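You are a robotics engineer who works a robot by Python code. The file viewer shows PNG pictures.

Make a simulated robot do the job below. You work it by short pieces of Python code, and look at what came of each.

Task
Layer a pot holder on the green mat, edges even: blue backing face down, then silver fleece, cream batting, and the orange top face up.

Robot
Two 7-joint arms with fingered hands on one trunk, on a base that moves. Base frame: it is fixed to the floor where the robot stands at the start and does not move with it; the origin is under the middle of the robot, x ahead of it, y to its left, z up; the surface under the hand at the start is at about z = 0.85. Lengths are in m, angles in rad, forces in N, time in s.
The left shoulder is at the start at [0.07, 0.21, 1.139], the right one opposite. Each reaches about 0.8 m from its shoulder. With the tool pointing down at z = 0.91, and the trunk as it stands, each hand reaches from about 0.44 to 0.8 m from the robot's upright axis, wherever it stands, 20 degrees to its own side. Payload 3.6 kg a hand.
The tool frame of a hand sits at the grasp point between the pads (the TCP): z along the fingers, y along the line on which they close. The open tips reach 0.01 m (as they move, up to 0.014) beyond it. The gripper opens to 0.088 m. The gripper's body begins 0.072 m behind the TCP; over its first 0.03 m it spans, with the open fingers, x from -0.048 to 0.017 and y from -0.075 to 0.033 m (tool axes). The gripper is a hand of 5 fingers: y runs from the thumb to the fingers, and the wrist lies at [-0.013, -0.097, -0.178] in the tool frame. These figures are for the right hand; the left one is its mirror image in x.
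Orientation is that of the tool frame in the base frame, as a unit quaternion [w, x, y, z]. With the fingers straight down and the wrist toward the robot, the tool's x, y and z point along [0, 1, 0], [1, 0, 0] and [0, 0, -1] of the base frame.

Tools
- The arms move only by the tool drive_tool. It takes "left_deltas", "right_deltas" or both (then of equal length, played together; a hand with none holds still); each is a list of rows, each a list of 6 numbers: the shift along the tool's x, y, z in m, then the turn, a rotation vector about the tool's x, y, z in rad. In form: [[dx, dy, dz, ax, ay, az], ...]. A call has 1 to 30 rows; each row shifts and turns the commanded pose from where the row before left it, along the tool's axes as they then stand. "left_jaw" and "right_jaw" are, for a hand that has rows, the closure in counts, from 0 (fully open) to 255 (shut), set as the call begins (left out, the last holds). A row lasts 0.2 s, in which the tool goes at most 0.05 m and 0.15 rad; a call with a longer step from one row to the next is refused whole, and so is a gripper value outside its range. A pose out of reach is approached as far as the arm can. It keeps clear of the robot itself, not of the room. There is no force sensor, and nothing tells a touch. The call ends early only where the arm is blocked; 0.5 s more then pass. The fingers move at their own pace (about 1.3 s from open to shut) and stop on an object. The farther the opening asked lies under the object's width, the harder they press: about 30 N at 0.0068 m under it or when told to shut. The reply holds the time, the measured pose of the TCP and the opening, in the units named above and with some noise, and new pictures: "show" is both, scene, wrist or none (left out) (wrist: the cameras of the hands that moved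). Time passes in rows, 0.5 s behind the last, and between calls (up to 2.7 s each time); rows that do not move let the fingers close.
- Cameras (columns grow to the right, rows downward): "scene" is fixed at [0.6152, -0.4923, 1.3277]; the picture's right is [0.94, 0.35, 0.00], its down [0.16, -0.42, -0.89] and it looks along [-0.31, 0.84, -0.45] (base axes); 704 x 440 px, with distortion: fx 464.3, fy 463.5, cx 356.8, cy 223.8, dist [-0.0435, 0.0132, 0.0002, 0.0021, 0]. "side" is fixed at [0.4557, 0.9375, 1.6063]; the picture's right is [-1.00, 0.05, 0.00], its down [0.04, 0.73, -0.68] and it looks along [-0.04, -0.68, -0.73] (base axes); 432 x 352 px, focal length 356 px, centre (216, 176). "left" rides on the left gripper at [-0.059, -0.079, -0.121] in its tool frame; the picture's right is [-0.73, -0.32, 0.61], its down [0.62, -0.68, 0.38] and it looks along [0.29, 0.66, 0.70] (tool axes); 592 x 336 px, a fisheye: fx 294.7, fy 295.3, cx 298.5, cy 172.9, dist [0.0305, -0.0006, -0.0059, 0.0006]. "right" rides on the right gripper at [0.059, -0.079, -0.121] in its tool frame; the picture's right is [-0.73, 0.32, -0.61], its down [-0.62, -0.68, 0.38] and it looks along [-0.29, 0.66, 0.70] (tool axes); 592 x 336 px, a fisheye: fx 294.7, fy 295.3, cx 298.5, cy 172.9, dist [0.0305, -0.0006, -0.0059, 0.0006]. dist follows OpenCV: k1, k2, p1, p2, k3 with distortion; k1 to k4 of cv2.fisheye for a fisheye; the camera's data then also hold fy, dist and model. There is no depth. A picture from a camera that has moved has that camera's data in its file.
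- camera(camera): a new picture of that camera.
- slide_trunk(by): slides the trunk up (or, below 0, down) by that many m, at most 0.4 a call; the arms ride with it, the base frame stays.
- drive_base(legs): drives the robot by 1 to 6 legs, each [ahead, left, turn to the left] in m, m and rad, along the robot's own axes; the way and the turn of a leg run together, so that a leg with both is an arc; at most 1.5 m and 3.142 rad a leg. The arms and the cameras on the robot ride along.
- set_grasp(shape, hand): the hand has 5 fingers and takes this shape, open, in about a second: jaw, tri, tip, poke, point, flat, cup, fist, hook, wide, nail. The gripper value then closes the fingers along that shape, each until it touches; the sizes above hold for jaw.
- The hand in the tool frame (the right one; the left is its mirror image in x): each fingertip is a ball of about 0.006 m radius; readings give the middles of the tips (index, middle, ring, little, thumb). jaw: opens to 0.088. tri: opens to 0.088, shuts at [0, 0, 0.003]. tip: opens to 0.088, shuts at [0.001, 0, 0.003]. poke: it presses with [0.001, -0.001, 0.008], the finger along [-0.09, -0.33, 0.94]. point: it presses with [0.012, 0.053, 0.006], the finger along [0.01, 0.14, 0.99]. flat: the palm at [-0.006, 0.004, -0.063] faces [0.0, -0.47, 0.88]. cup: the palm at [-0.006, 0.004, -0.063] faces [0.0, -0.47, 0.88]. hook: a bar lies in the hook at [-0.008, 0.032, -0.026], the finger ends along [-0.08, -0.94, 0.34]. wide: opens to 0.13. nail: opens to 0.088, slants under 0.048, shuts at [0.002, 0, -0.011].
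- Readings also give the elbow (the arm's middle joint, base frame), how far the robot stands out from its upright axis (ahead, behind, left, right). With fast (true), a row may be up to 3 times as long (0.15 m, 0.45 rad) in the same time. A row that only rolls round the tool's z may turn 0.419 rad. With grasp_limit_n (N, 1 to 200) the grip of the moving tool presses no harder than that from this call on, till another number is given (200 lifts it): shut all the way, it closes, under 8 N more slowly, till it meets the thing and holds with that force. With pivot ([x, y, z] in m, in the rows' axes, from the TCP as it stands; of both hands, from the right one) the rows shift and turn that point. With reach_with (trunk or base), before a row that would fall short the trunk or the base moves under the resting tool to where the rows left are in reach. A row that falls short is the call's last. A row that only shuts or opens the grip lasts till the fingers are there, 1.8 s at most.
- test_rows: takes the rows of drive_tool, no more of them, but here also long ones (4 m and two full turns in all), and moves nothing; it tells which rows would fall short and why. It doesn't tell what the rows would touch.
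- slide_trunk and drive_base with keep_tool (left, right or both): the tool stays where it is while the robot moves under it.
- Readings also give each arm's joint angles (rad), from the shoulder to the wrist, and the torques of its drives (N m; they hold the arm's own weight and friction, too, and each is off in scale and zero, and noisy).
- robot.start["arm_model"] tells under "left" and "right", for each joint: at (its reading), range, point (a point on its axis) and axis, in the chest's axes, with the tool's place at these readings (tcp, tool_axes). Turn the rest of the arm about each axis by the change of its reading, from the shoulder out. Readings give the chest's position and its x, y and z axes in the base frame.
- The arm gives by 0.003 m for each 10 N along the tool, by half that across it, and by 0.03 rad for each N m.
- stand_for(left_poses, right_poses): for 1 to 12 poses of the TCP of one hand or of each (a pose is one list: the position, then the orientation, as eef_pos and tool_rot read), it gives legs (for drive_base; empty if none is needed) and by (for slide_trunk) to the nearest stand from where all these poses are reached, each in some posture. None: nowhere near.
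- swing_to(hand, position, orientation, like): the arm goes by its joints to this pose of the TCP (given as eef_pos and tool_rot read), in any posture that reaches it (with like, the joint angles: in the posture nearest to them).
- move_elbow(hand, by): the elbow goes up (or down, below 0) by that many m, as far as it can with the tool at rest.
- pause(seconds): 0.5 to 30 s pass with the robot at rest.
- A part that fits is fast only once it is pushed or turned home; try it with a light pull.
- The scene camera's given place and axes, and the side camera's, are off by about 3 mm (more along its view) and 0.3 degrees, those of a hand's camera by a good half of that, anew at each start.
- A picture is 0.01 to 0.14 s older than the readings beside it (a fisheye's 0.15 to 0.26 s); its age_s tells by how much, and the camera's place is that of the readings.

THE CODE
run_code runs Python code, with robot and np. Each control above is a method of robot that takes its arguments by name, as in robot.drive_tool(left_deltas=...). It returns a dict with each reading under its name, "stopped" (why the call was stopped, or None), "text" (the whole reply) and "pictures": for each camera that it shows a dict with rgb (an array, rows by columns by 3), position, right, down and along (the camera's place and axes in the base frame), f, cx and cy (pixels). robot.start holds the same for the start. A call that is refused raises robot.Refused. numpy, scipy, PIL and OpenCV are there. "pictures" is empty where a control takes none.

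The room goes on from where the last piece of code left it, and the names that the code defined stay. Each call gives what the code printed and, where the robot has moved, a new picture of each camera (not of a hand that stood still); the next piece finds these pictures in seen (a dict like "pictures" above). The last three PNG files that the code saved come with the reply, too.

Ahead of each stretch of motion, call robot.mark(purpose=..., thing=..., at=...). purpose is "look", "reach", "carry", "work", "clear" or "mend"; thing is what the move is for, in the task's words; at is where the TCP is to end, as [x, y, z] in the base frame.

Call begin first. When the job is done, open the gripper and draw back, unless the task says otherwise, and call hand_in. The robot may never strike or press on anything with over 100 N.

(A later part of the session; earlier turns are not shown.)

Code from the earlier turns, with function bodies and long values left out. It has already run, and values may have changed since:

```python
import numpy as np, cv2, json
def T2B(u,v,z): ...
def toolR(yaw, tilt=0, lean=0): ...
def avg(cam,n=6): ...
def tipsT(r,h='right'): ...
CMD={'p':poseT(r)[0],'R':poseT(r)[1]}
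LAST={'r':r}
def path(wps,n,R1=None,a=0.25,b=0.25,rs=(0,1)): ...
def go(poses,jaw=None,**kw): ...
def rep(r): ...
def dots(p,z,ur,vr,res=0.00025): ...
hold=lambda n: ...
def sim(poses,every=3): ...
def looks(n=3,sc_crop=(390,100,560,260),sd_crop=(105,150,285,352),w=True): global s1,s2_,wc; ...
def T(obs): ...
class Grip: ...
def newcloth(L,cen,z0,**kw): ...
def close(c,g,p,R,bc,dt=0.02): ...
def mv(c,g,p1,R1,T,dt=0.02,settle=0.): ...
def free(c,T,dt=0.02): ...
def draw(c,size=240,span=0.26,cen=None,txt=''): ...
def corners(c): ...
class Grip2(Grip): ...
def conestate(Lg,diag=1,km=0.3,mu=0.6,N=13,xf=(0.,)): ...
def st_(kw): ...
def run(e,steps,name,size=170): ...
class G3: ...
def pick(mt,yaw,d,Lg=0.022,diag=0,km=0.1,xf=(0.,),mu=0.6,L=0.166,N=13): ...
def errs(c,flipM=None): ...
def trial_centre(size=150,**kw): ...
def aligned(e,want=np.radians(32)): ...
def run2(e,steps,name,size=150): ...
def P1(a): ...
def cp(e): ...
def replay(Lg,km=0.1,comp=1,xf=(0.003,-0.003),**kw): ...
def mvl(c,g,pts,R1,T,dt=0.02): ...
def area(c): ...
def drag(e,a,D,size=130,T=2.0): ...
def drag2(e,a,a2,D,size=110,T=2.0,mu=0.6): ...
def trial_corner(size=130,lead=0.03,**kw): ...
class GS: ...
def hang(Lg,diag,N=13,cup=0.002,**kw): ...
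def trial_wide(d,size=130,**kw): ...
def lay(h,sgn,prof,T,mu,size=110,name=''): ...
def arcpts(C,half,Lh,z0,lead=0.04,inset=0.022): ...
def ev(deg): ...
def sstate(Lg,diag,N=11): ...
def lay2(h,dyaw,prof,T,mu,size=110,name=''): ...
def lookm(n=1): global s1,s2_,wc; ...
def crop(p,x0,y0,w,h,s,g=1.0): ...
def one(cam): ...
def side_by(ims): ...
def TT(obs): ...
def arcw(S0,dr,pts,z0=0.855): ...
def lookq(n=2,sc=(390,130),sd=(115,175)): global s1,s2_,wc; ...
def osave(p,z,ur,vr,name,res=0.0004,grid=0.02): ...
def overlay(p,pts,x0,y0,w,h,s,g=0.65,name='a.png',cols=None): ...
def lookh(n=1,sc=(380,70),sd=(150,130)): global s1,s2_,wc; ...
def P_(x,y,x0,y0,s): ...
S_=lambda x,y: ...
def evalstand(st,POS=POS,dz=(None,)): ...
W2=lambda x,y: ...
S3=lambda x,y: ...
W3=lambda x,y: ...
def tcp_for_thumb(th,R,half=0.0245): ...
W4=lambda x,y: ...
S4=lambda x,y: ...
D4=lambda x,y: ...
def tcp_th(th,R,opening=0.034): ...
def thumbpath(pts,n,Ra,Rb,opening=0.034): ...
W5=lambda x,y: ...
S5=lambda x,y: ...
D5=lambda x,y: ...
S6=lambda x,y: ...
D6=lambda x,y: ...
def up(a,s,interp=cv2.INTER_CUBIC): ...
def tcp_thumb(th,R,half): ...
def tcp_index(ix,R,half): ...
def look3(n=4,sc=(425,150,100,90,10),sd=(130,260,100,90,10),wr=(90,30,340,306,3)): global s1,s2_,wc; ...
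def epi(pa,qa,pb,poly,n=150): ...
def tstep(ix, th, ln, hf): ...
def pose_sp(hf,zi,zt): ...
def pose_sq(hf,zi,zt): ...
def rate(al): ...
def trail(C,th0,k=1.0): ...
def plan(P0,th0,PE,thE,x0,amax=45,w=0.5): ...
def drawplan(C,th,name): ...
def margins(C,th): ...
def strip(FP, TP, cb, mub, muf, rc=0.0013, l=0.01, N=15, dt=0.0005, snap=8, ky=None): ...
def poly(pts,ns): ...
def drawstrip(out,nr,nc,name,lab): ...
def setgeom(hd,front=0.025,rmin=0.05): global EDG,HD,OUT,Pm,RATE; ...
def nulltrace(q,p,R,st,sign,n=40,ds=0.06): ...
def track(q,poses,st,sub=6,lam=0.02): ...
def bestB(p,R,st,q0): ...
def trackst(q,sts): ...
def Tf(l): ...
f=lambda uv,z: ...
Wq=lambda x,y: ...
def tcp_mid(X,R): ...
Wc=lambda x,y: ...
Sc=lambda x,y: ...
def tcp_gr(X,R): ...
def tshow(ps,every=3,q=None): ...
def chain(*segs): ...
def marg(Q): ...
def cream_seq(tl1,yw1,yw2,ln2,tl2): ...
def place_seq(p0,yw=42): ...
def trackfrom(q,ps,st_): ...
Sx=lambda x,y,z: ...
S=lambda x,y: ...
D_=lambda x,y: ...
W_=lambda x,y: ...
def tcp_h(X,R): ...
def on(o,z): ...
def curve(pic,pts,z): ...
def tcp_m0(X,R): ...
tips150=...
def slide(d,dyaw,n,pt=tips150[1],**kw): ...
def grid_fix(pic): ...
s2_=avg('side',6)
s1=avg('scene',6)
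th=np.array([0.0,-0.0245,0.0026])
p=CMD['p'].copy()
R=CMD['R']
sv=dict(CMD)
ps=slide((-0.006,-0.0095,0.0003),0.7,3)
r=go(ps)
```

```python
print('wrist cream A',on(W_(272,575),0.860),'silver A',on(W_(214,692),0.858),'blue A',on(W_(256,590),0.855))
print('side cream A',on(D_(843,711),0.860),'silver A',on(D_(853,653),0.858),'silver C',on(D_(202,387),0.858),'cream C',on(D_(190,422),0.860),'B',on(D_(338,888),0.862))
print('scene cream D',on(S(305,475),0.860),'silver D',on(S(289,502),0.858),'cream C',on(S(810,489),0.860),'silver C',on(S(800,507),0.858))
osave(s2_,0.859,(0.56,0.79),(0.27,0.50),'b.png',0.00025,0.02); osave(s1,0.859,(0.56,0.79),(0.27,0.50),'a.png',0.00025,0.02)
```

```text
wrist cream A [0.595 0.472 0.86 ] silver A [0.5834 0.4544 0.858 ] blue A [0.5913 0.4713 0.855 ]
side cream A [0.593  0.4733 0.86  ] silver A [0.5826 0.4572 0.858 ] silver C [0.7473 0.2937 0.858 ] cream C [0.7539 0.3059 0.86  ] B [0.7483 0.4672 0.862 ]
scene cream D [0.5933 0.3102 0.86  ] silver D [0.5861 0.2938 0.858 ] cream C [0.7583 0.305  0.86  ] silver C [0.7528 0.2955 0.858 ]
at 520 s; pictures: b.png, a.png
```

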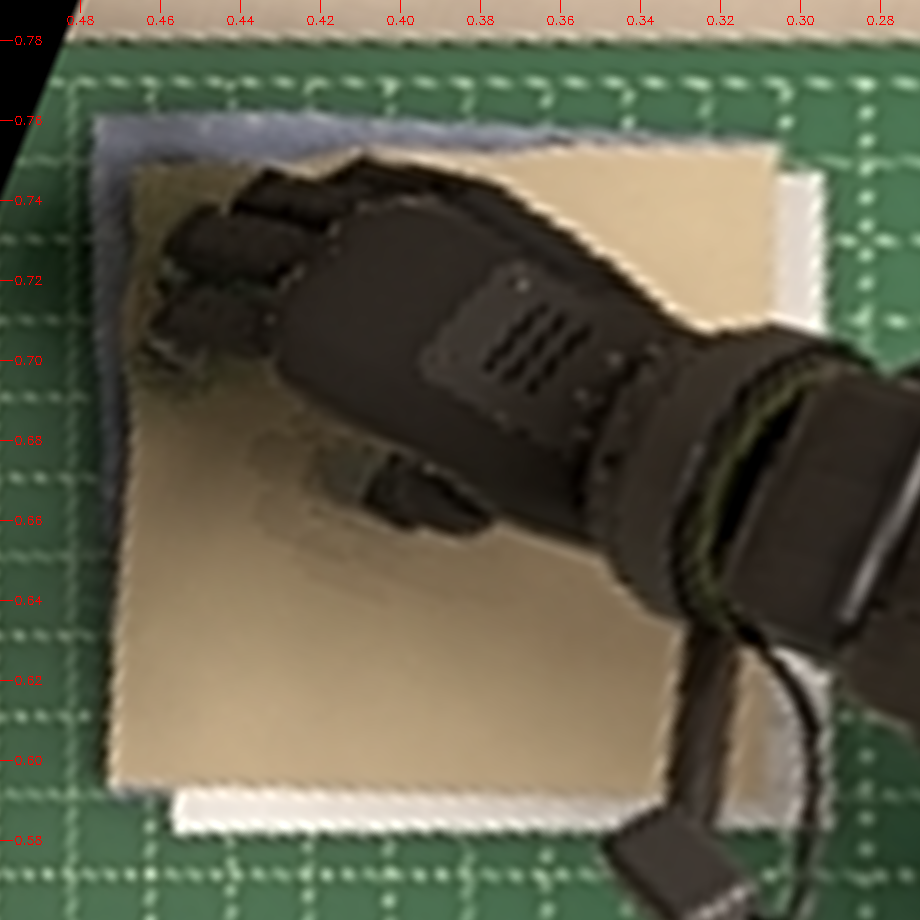

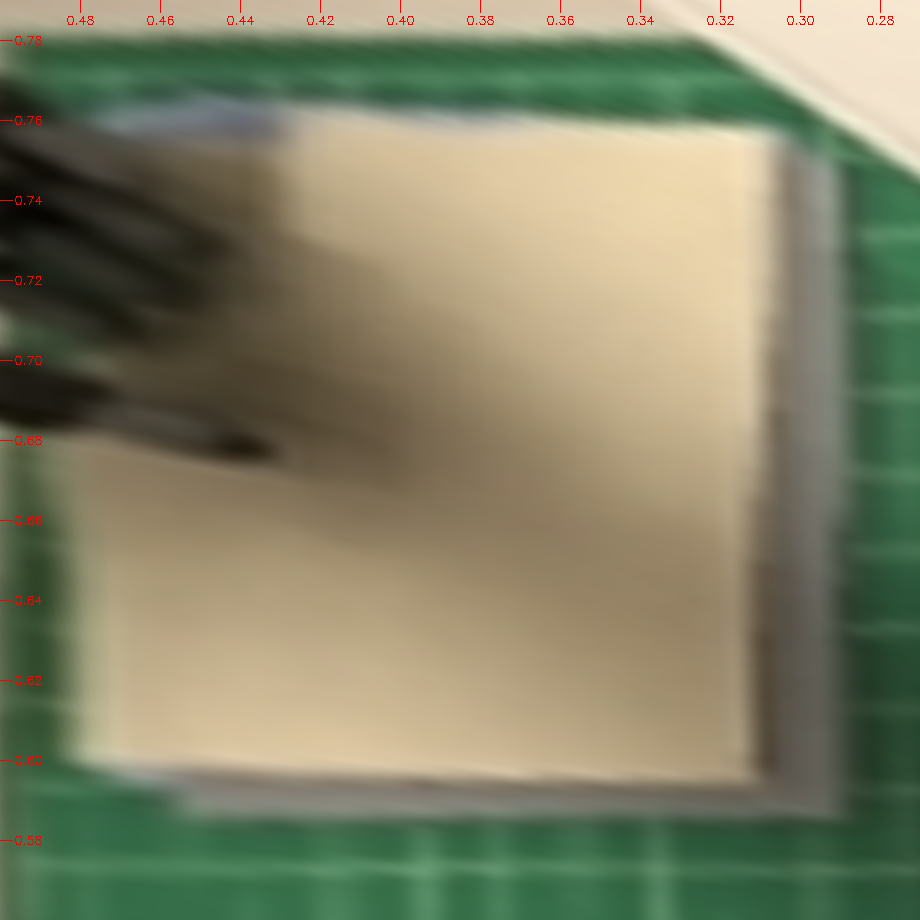

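```python
r=LAST['r']; p=CMD['p'].copy()
offM=np.array([-0.001,0.0012,0.001])
R1=toolR(np.radians(58),0.14,0.1)
p1=np.array((0.644,0.3095,0.8685))-R1@th-offM
ps=path([p+[0,0,0.018],(p+p1)/2+[0.0,0,0.03],p1+[0.001,0.003,0.016],p1],16,R1,rs=(0.15,0.85),a=0.25,b=0.3)
print((p1+offM+tips150@R1.T).round(4))
Q=tshow(ps,4)
robot.mark(purpose='mend',thing='cream batting',at=T2B(*p1).round(3).tolist())
r=go(ps); print(tipsT(r).round(4))
look3(4,sc=(400,150,140,100,7),sd=(110,210,150,142,7),wr=(0,0,400,336,3))
```

```text
[[0.6662 0.3533 0.8745]
 [0.6775 0.3457 0.8743]
 [0.6893 0.3393 0.8753]
 [0.7012 0.3307 0.8844]
 [0.6436 0.3095 0.8679]]
[0.69  0.431 0.895] [ 1.62  0.82 -2.06  1.12  1.69 -0.64  0.42] m0.50 g0.148 s0.062
[0.675 0.382 0.903] [ 1.69  1.06 -2.13  1.45  1.46 -0.48  0.51] m0.44 g0.122 s0.084
[0.66  0.335 0.893] [ 1.68  1.27 -2.15  1.64  1.27 -0.31  0.51] m0.41 g0.086 s0.084
[0.658 0.328 0.873] [ 1.63  1.27 -2.16  1.63  1.2  -0.26  0.56] m0.41 g0.076 s0.082
[0.658 0.328 0.873] [ 1.63  1.27 -2.16  1.63  1.2  -0.26  0.56] m0.41 g0.076 s0.082
t 524.0 stopped None pT [0.6581 0.3308 0.8751] err [0.0002 0.0023 0.0016] rot err [-0.002  0.001  0.   ] open 0.037
   q [ 1.573  1.264 -2.103  1.611  1.243 -0.257  0.513] tq [10.99, -0.61, 6.63, -0.7, 0.01, 0.41, 0.06] elbow [ 0.508 -0.017  1.184] chest z 1.1988 {'gift': 0.076, 'st2': 0.083}
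    ["right joints allow a turn about the tool's z of: [0.0, 0.0]"]
[[0.666  0.3541 0.8764]
 [0.6775 0.3468 0.8749]
 [0.6896 0.339  0.8756]
 [0.7028 0.3331 0.8849]
 [0.6453 0.3107 0.8686]]
at 524 s; pictures: scene, right, side, a.png, b.png, c.png
```

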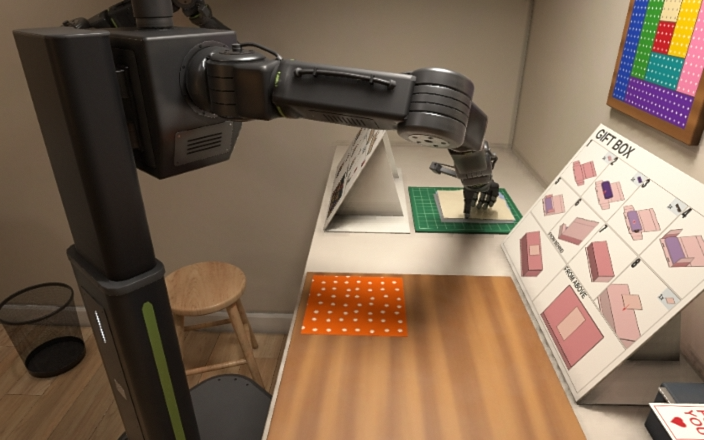

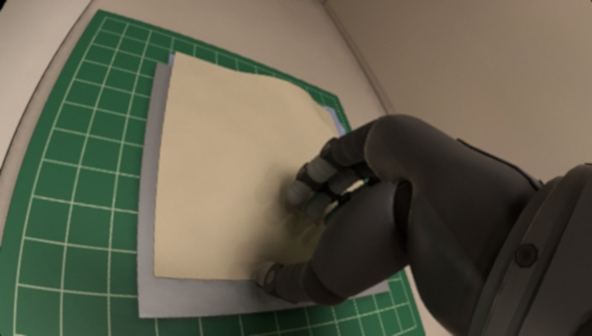

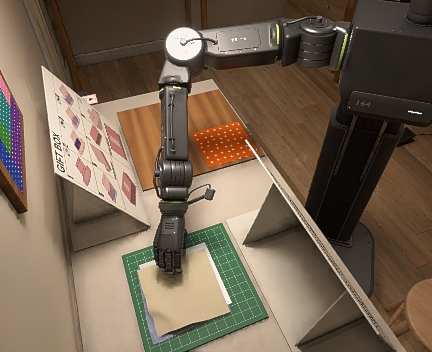

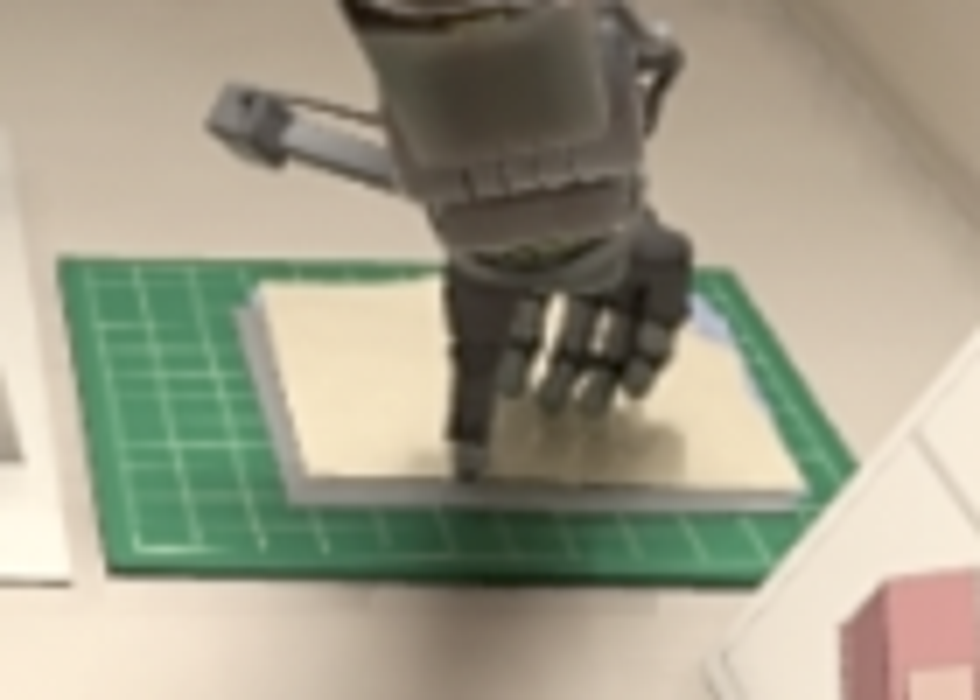

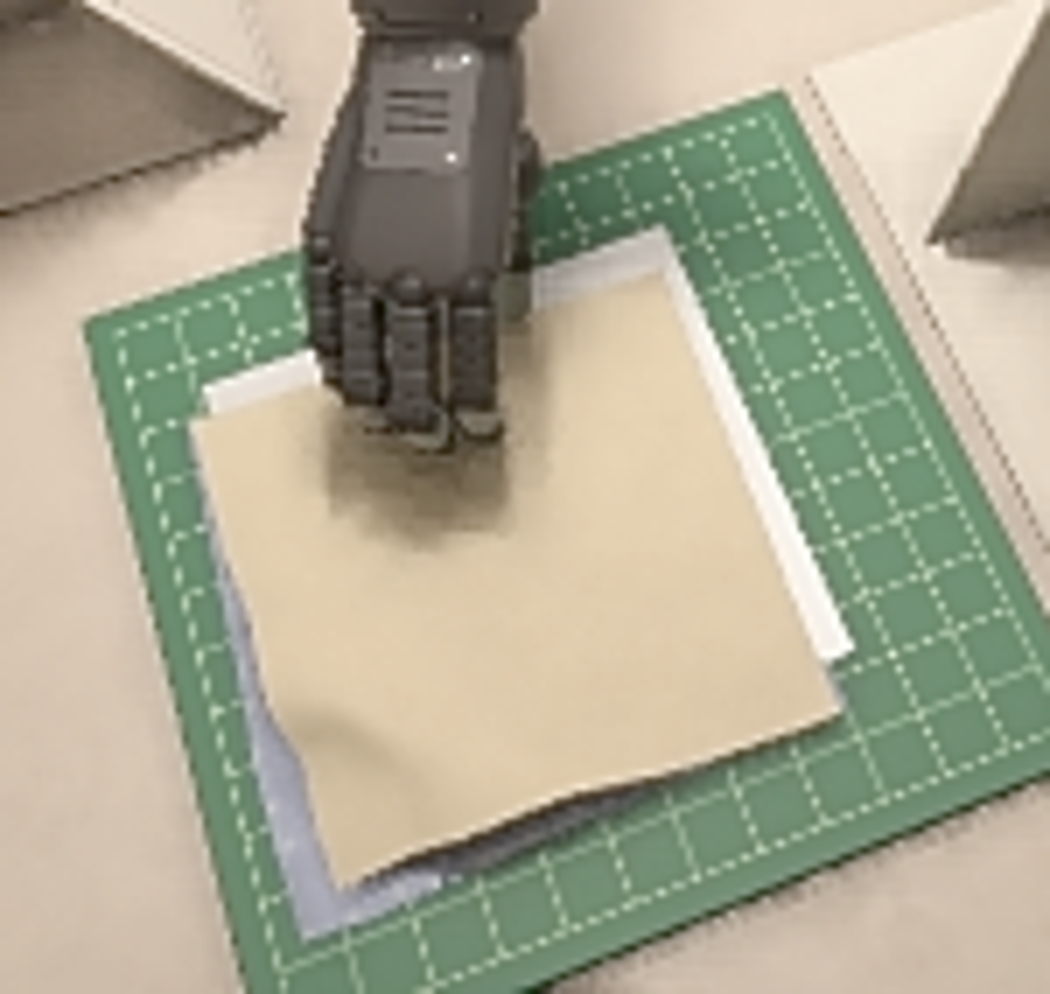

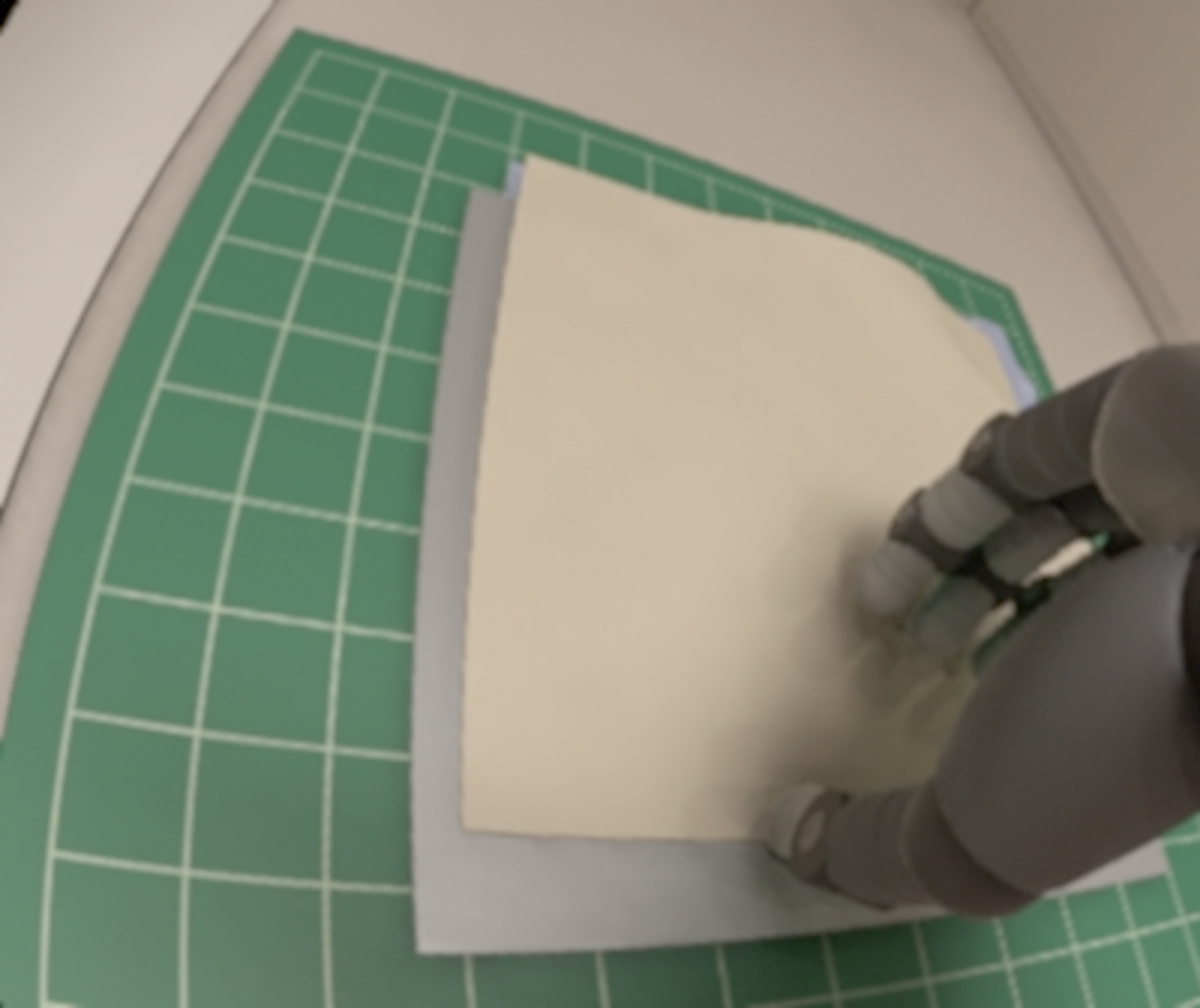

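```python
print('edge',on(W_(750,841),0.861),'cream D',on(W_(463,829),0.861),'silver D',on(W_(417,951),0.858),'cream A',on(W_(527,154),0.861),'silver A',on(W_(470,187),0.858))
p=CMD['p'].copy()
ps=chain(([p+[0,-0.001,-0.0040]],3,None,{}),([p+[-0.0055,-0.013,-0.0044]],8,None,{}))
robot.mark(purpose='mend',thing='cream batting',at=T2B(*ps[-1][0]).round(3).tolist())
r=go(ps); print(tipsT(r).round(4))
look3(4,sc=(400,150,140,100,7),sd=(110,210,150,142,7),wr=(0,0,400,336,3))
```

```text
edge [0.637  0.3053 0.861 ] cream D [0.5905 0.3065 0.861 ] silver D [0.5835 0.2893 0.858 ] cream A [0.5939 0.4712 0.861 ] silver A [0.5817 0.4545 0.858 ]
t 526.5 stopped None pT [0.6521 0.3178 0.8703] err [-0.0003  0.0024  0.0012] rot err [-0.005  0.004  0.   ] open 0.0378
   q [ 1.553  1.304 -2.094  1.646  1.196 -0.251  0.534] tq [9.75, 0.47, 6.1, -0.16, 0.04, 0.29, 0.04] elbow [ 0.503 -0.03   1.182] chest z 1.1988 {'gift': 0.07, 'st2': 0.085}
    ["right joints allow a turn about the tool's z of: [0.0, 0.0]"]
[[0.66   0.3411 0.8717]
 [0.6715 0.3338 0.8702]
 [0.6836 0.326  0.8708]
 [0.6968 0.3201 0.8801]
 [0.6385 0.2973 0.8649]]
at 526 s; pictures: scene, right, side, a.png, b.png, c.png
```

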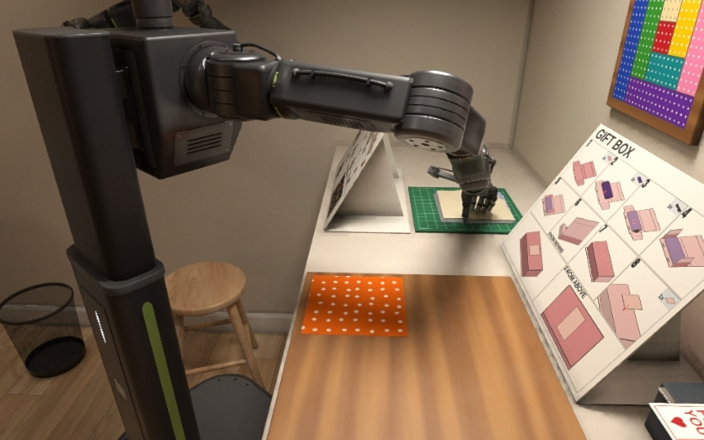

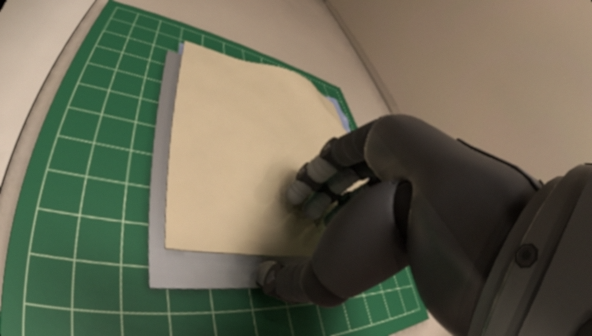

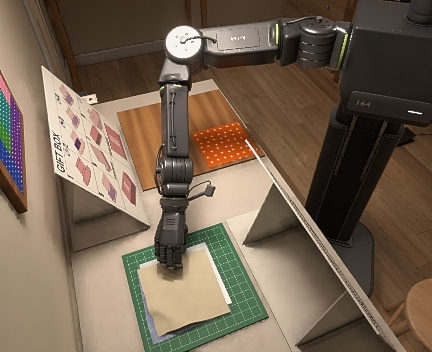

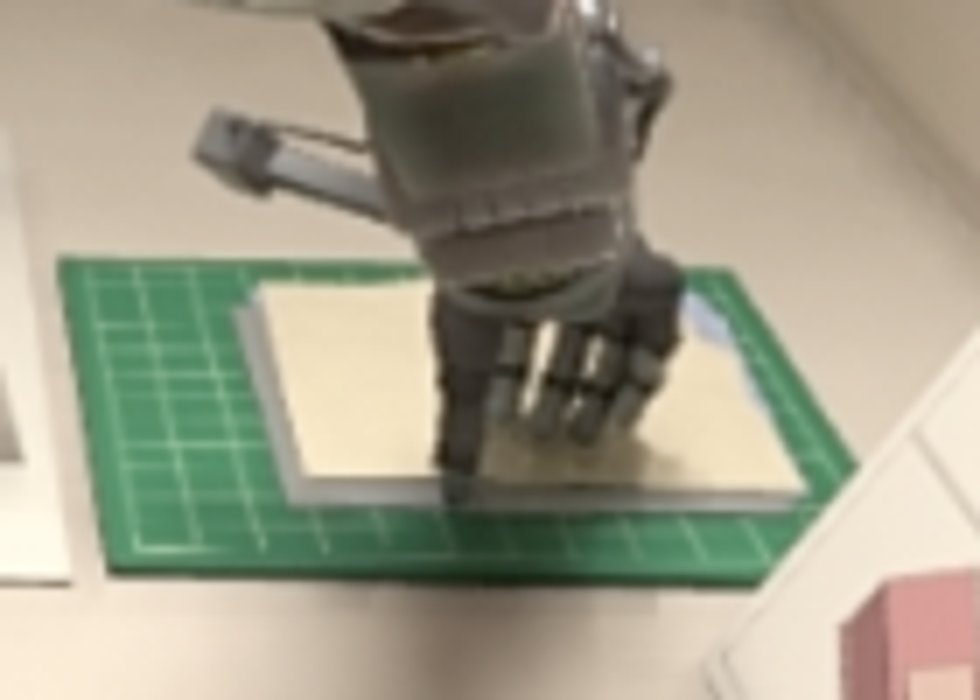

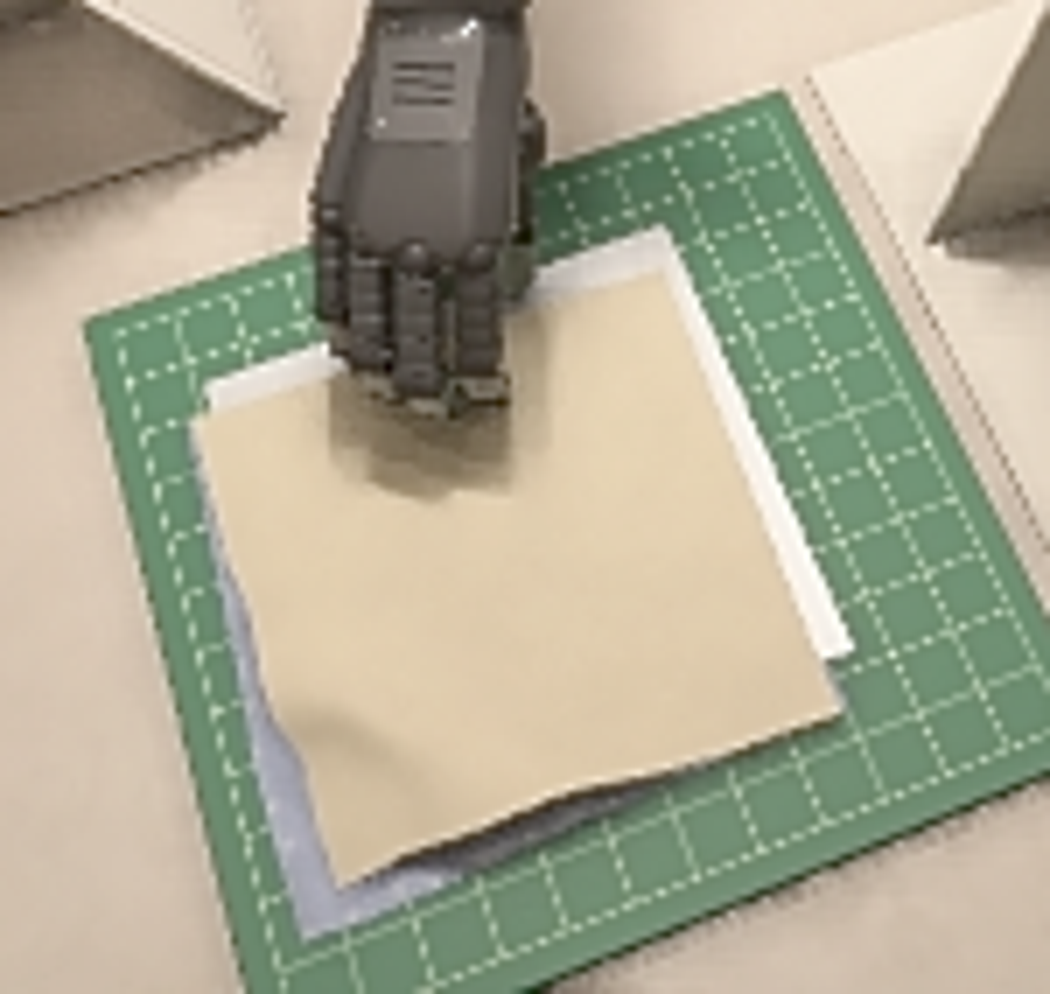

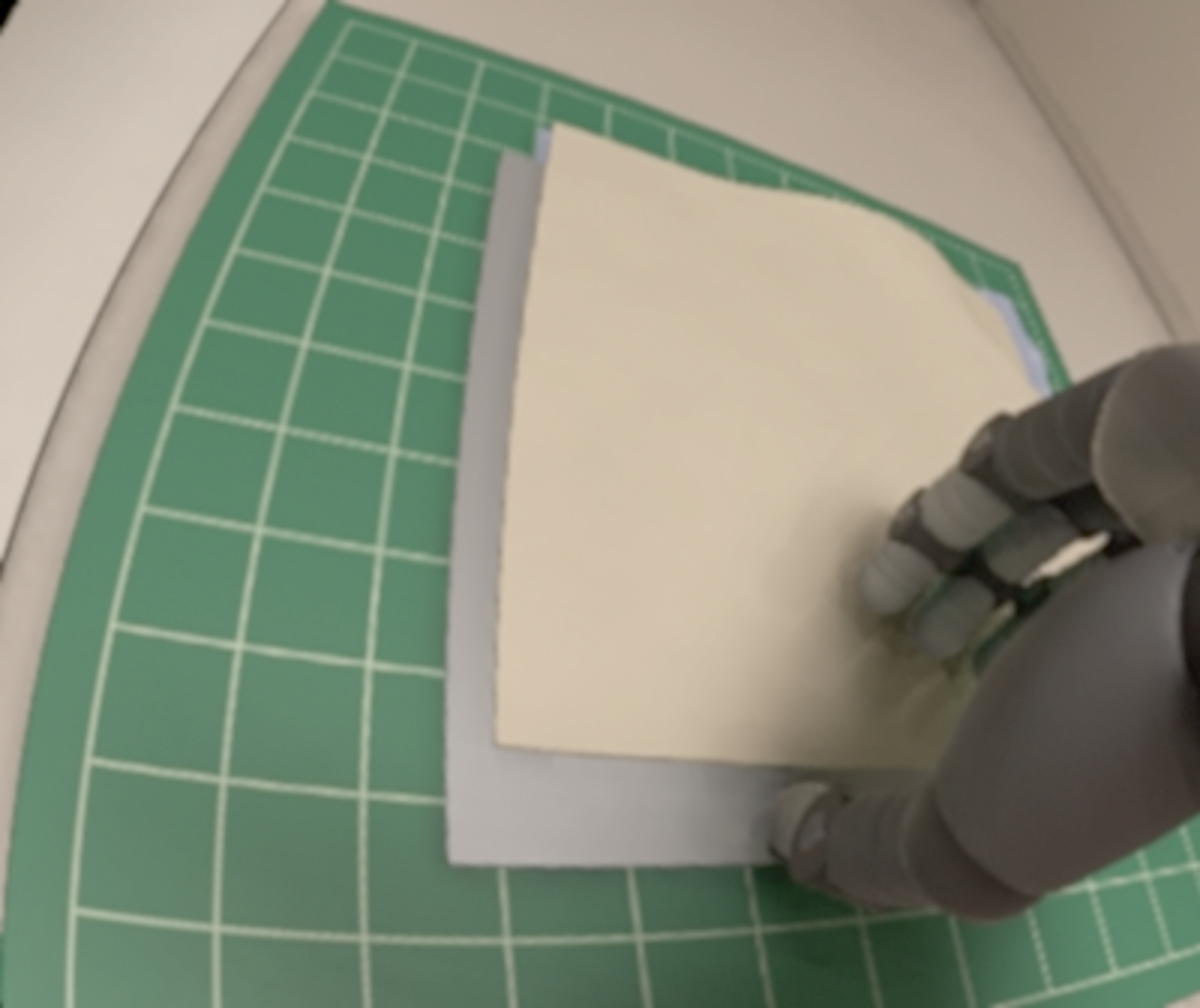

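```python
p=CMD['p'].copy()
t0=p+[0.008,0.0175,0]
ps=chain(([p+[0.001,0.002,0.006],t0+[-0.001,-0.003,0.007],t0+[0,0,0.0003]],7,None,{}))
robot.mark(purpose='mend',thing='cream batting',at=T2B(*t0).round(3).tolist())
r=go(ps); print(tipsT(r).round(4))
wc=avg('right',3); crop(wc,150,200,200,136,6,0.5).save('c.png')
```

```text
t 528.1 stopped None pT [0.6591 0.3342 0.8723] err [-0.0012  0.0013  0.0029] rot err [-0.003  0.004 -0.002] open 0.0379
   q [ 1.553  1.246 -2.089  1.587  1.264 -0.253  0.496] tq [10.39, -0.77, 6.33, -0.64, -0.06, 0.29, 0.12] elbow [ 0.508 -0.012  1.18 ] chest z 1.1988 {'gift': 0.076, 'st2': 0.083}
    ["right joints allow a turn about the tool's z of: [0.0, 0.0]"]
[[0.667  0.3575 0.8736]
 [0.6785 0.3502 0.8722]
 [0.6906 0.3425 0.8728]
 [0.7039 0.3366 0.8821]
 [0.6456 0.3137 0.867 ]]
at 528 s; pictures: scene, right, side, c.png
```

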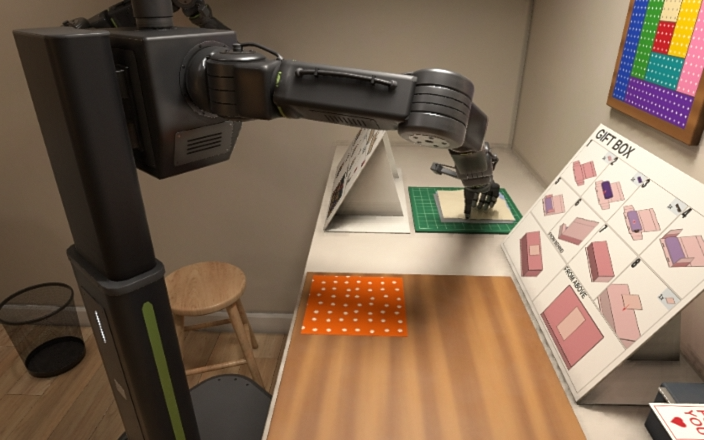

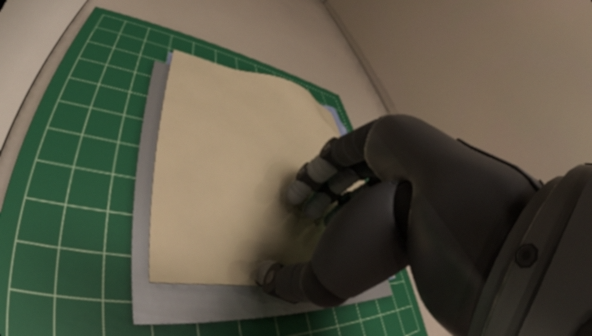

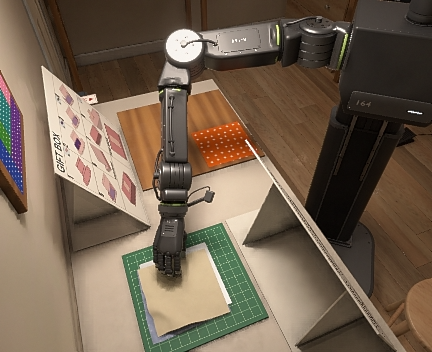

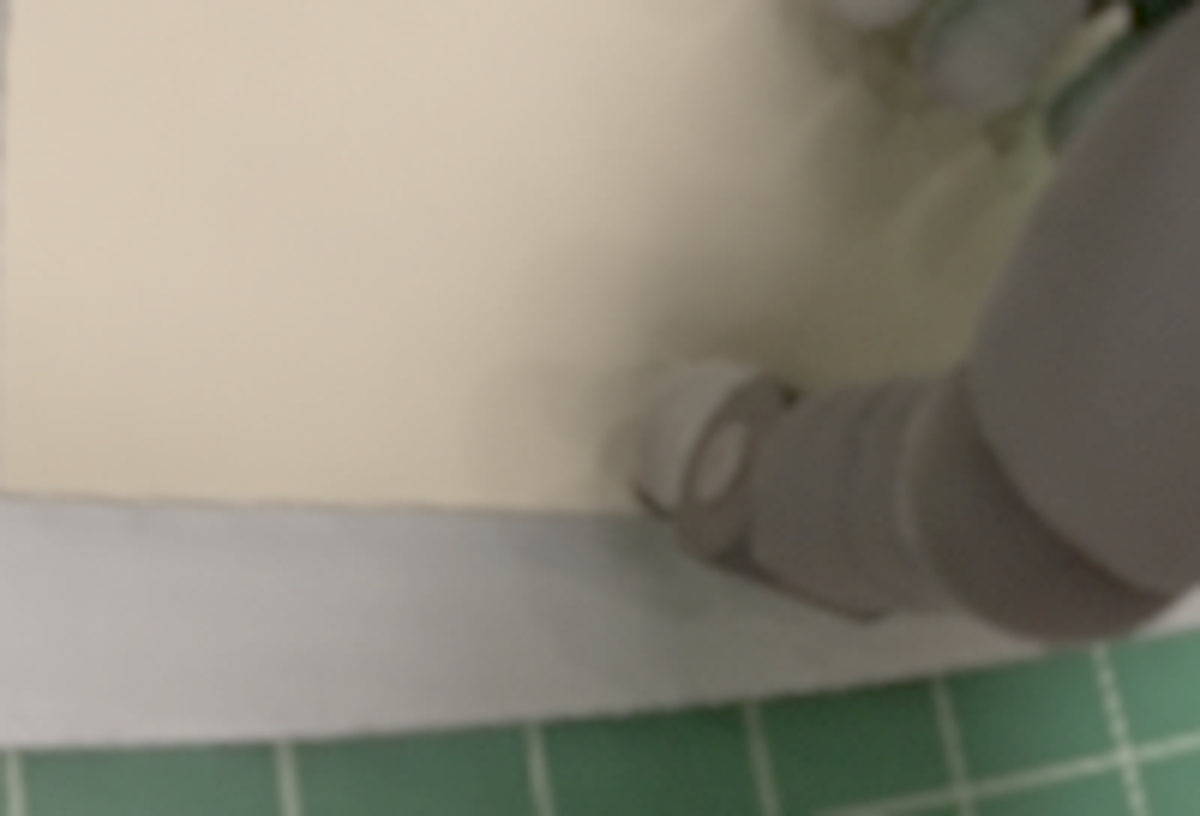

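```python
p=CMD['p'].copy()
ps=chain(([p+[0,0,-0.0014]],2,None,{}),([p+[-0.0058,-0.012,-0.0022]],7,None,{}))
robot.mark(purpose='mend',thing='cream batting',at=T2B(*ps[-1][0]).round(3).tolist())
r=go(ps); print(tipsT(r).round(4))
look3(4,sc=(400,150,140,100,7),sd=(110,210,150,142,7),wr=(0,0,400,336,3))
```

```text
t 530.4 stopped None pT [0.6545 0.3242 0.8717] err [-0.0001  0.0032  0.0045] rot err [-0.007  0.004  0.   ] open 0.0368
   q [ 1.539  1.286 -2.077  1.627  1.213 -0.251  0.524] tq [7.15, 1.53, 2.28, -0.35, 0.04, -0.43, -0.05] elbow [ 0.505 -0.025  1.182] chest z 1.1977 {'gift': 0.071, 'st2': 0.083}
    ["right joints allow a turn about the tool's z of: [0.0, 0.0]"]
[[0.6624 0.3475 0.8731]
 [0.6739 0.3402 0.8717]
 [0.686  0.3324 0.8722]
 [0.6992 0.3264 0.8816]
 [0.6418 0.3064 0.8669]]
at 530 s; pictures: scene, right, side, a.png, b.png, c.png
```

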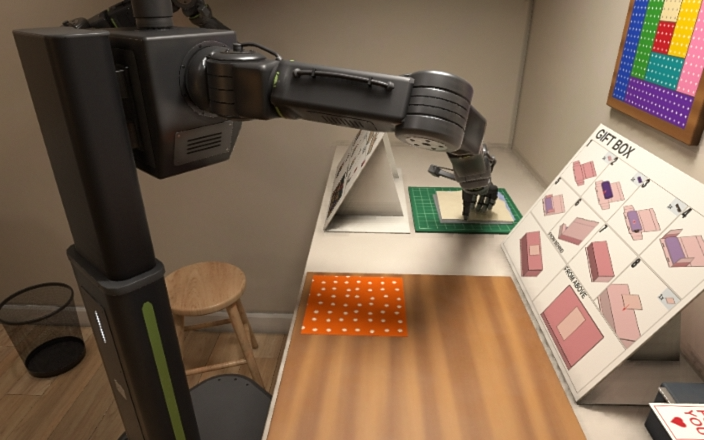

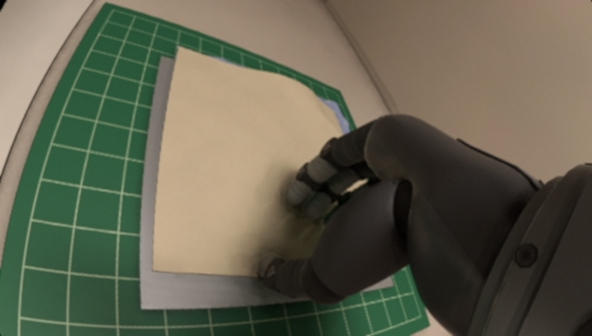

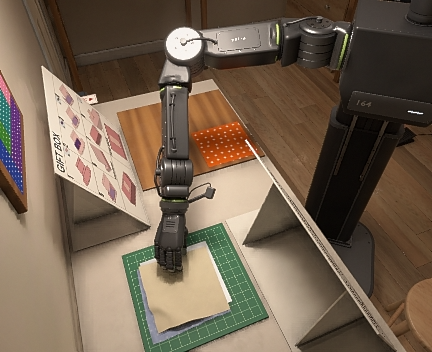

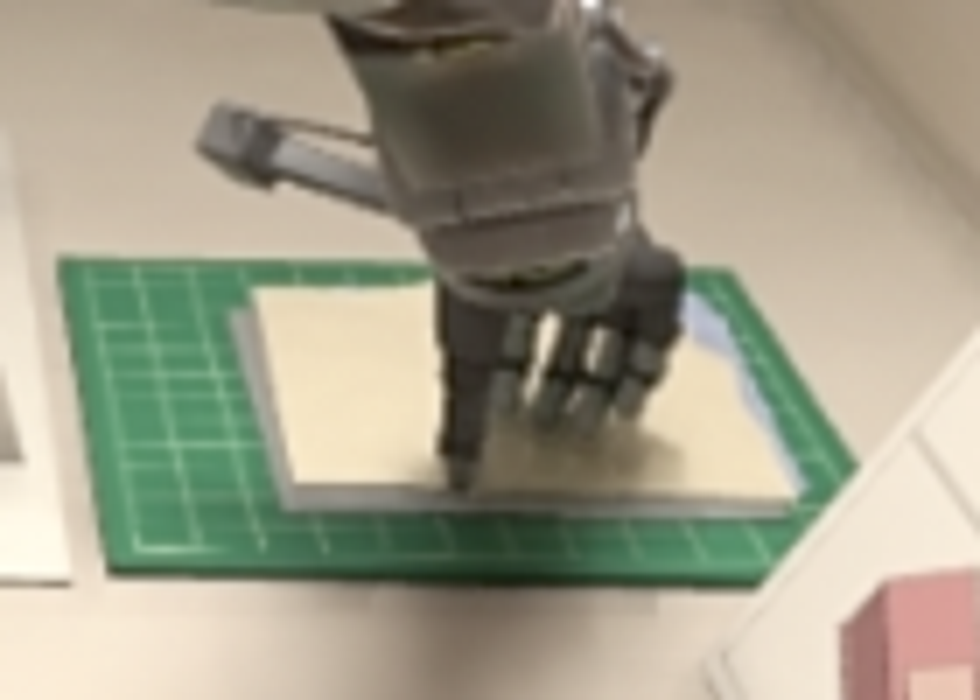

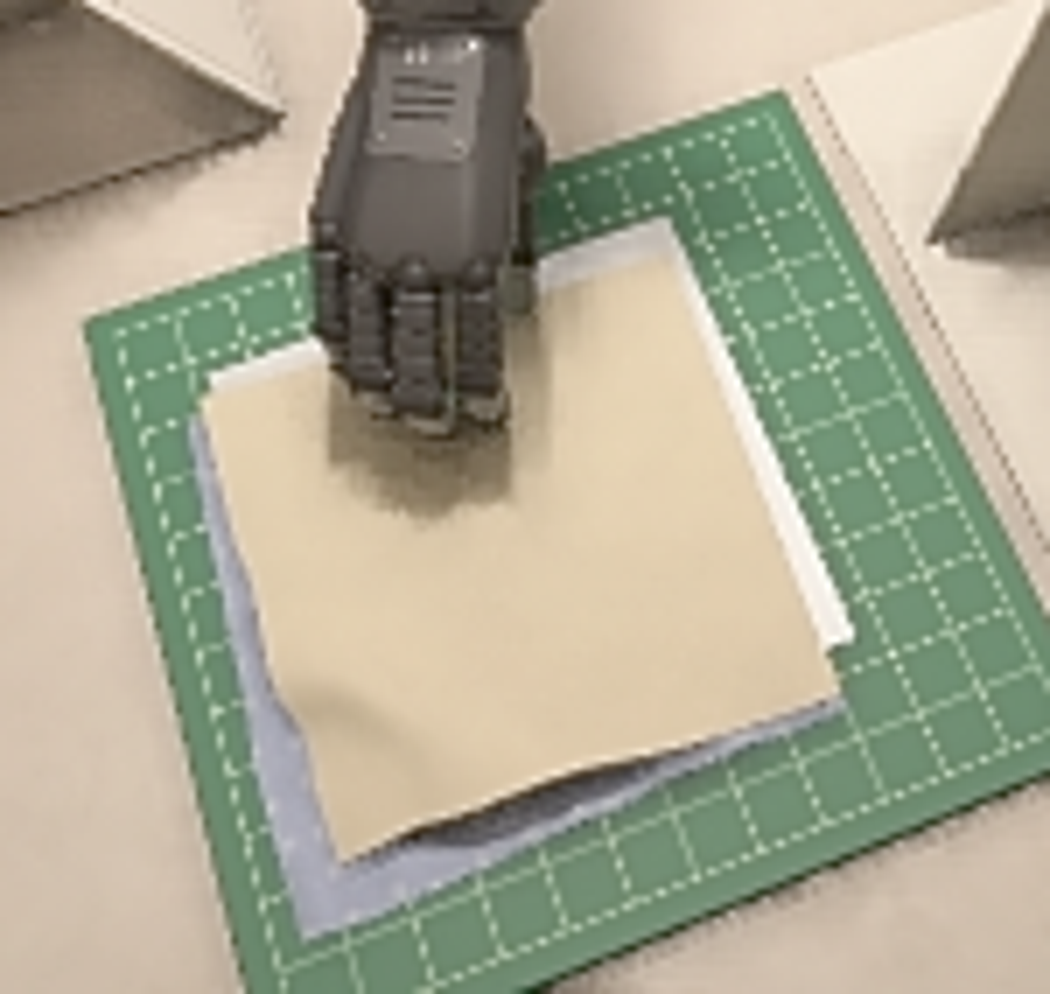

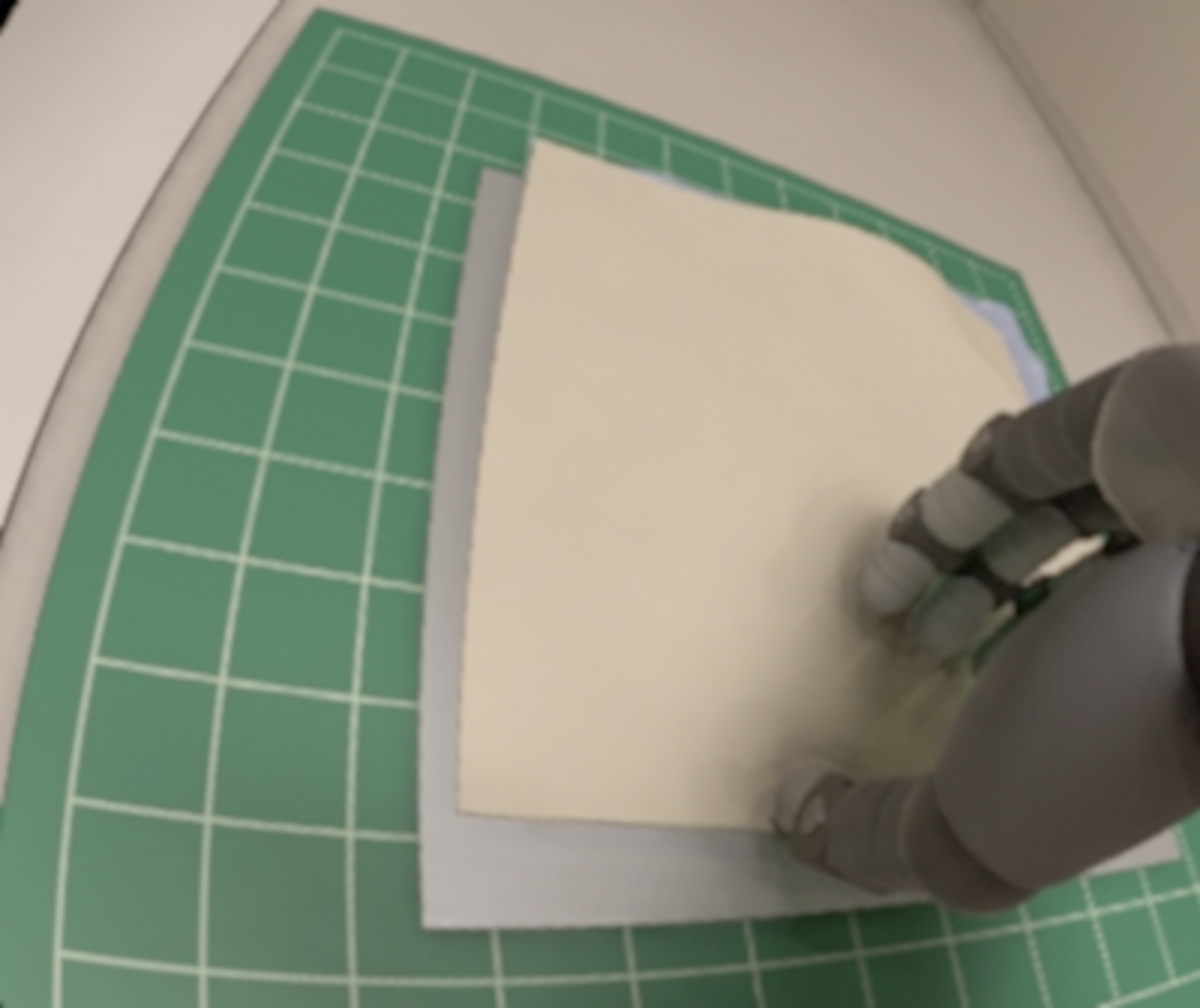

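```python
print('cream D',on(W_(458,811),0.861),'silver D',on(W_(424,927),0.858),'cream A',on(W_(536,138),0.861),'silver A',on(W_(482,167),0.858))
p=CMD['p'].copy()
ps=path([p+[-0.0005,-0.002,0.0008],p+[-0.003,-0.0105,0.0008]],7,None)
robot.mark(purpose='mend',thing='cream batting',at=T2B(*ps[-1][0]).round(3).tolist())
r=go(ps); print(tipsT(r).round(4))
look3(4,sc=(400,150,140,100,7),sd=(110,210,150,142,7),wr=(0,0,400,336,3))
```

```text
cream D [0.5882 0.3013 0.861 ] silver D [0.5833 0.2856 0.858 ] cream A [0.5939 0.4665 0.861 ] silver A [0.5823 0.4512 0.858 ]
t 532.5 stopped None pT [0.651  0.312  0.8709] err [-0.0006  0.0015  0.0029] rot err [-0.003  0.004  0.   ] open 0.039
   q [ 1.539  1.323 -2.077  1.655  1.208 -0.255  0.513] tq [8.5, 1.0, 5.27, -0.38, -0.13, 0.08, 0.05] elbow [ 0.501 -0.034  1.179] chest z 1.1977 {'gift': 0.066, 'st2': 0.088}
    ["right joints allow a turn about the tool's z of: [0.0, 0.0]"]
[[0.6589 0.3353 0.8722]
 [0.6704 0.328  0.8708]
 [0.6825 0.3202 0.8714]
 [0.6957 0.3142 0.8807]
 [0.6368 0.2894 0.8643]]
at 532 s; pictures: scene, right, side, a.png, b.png, c.png
```

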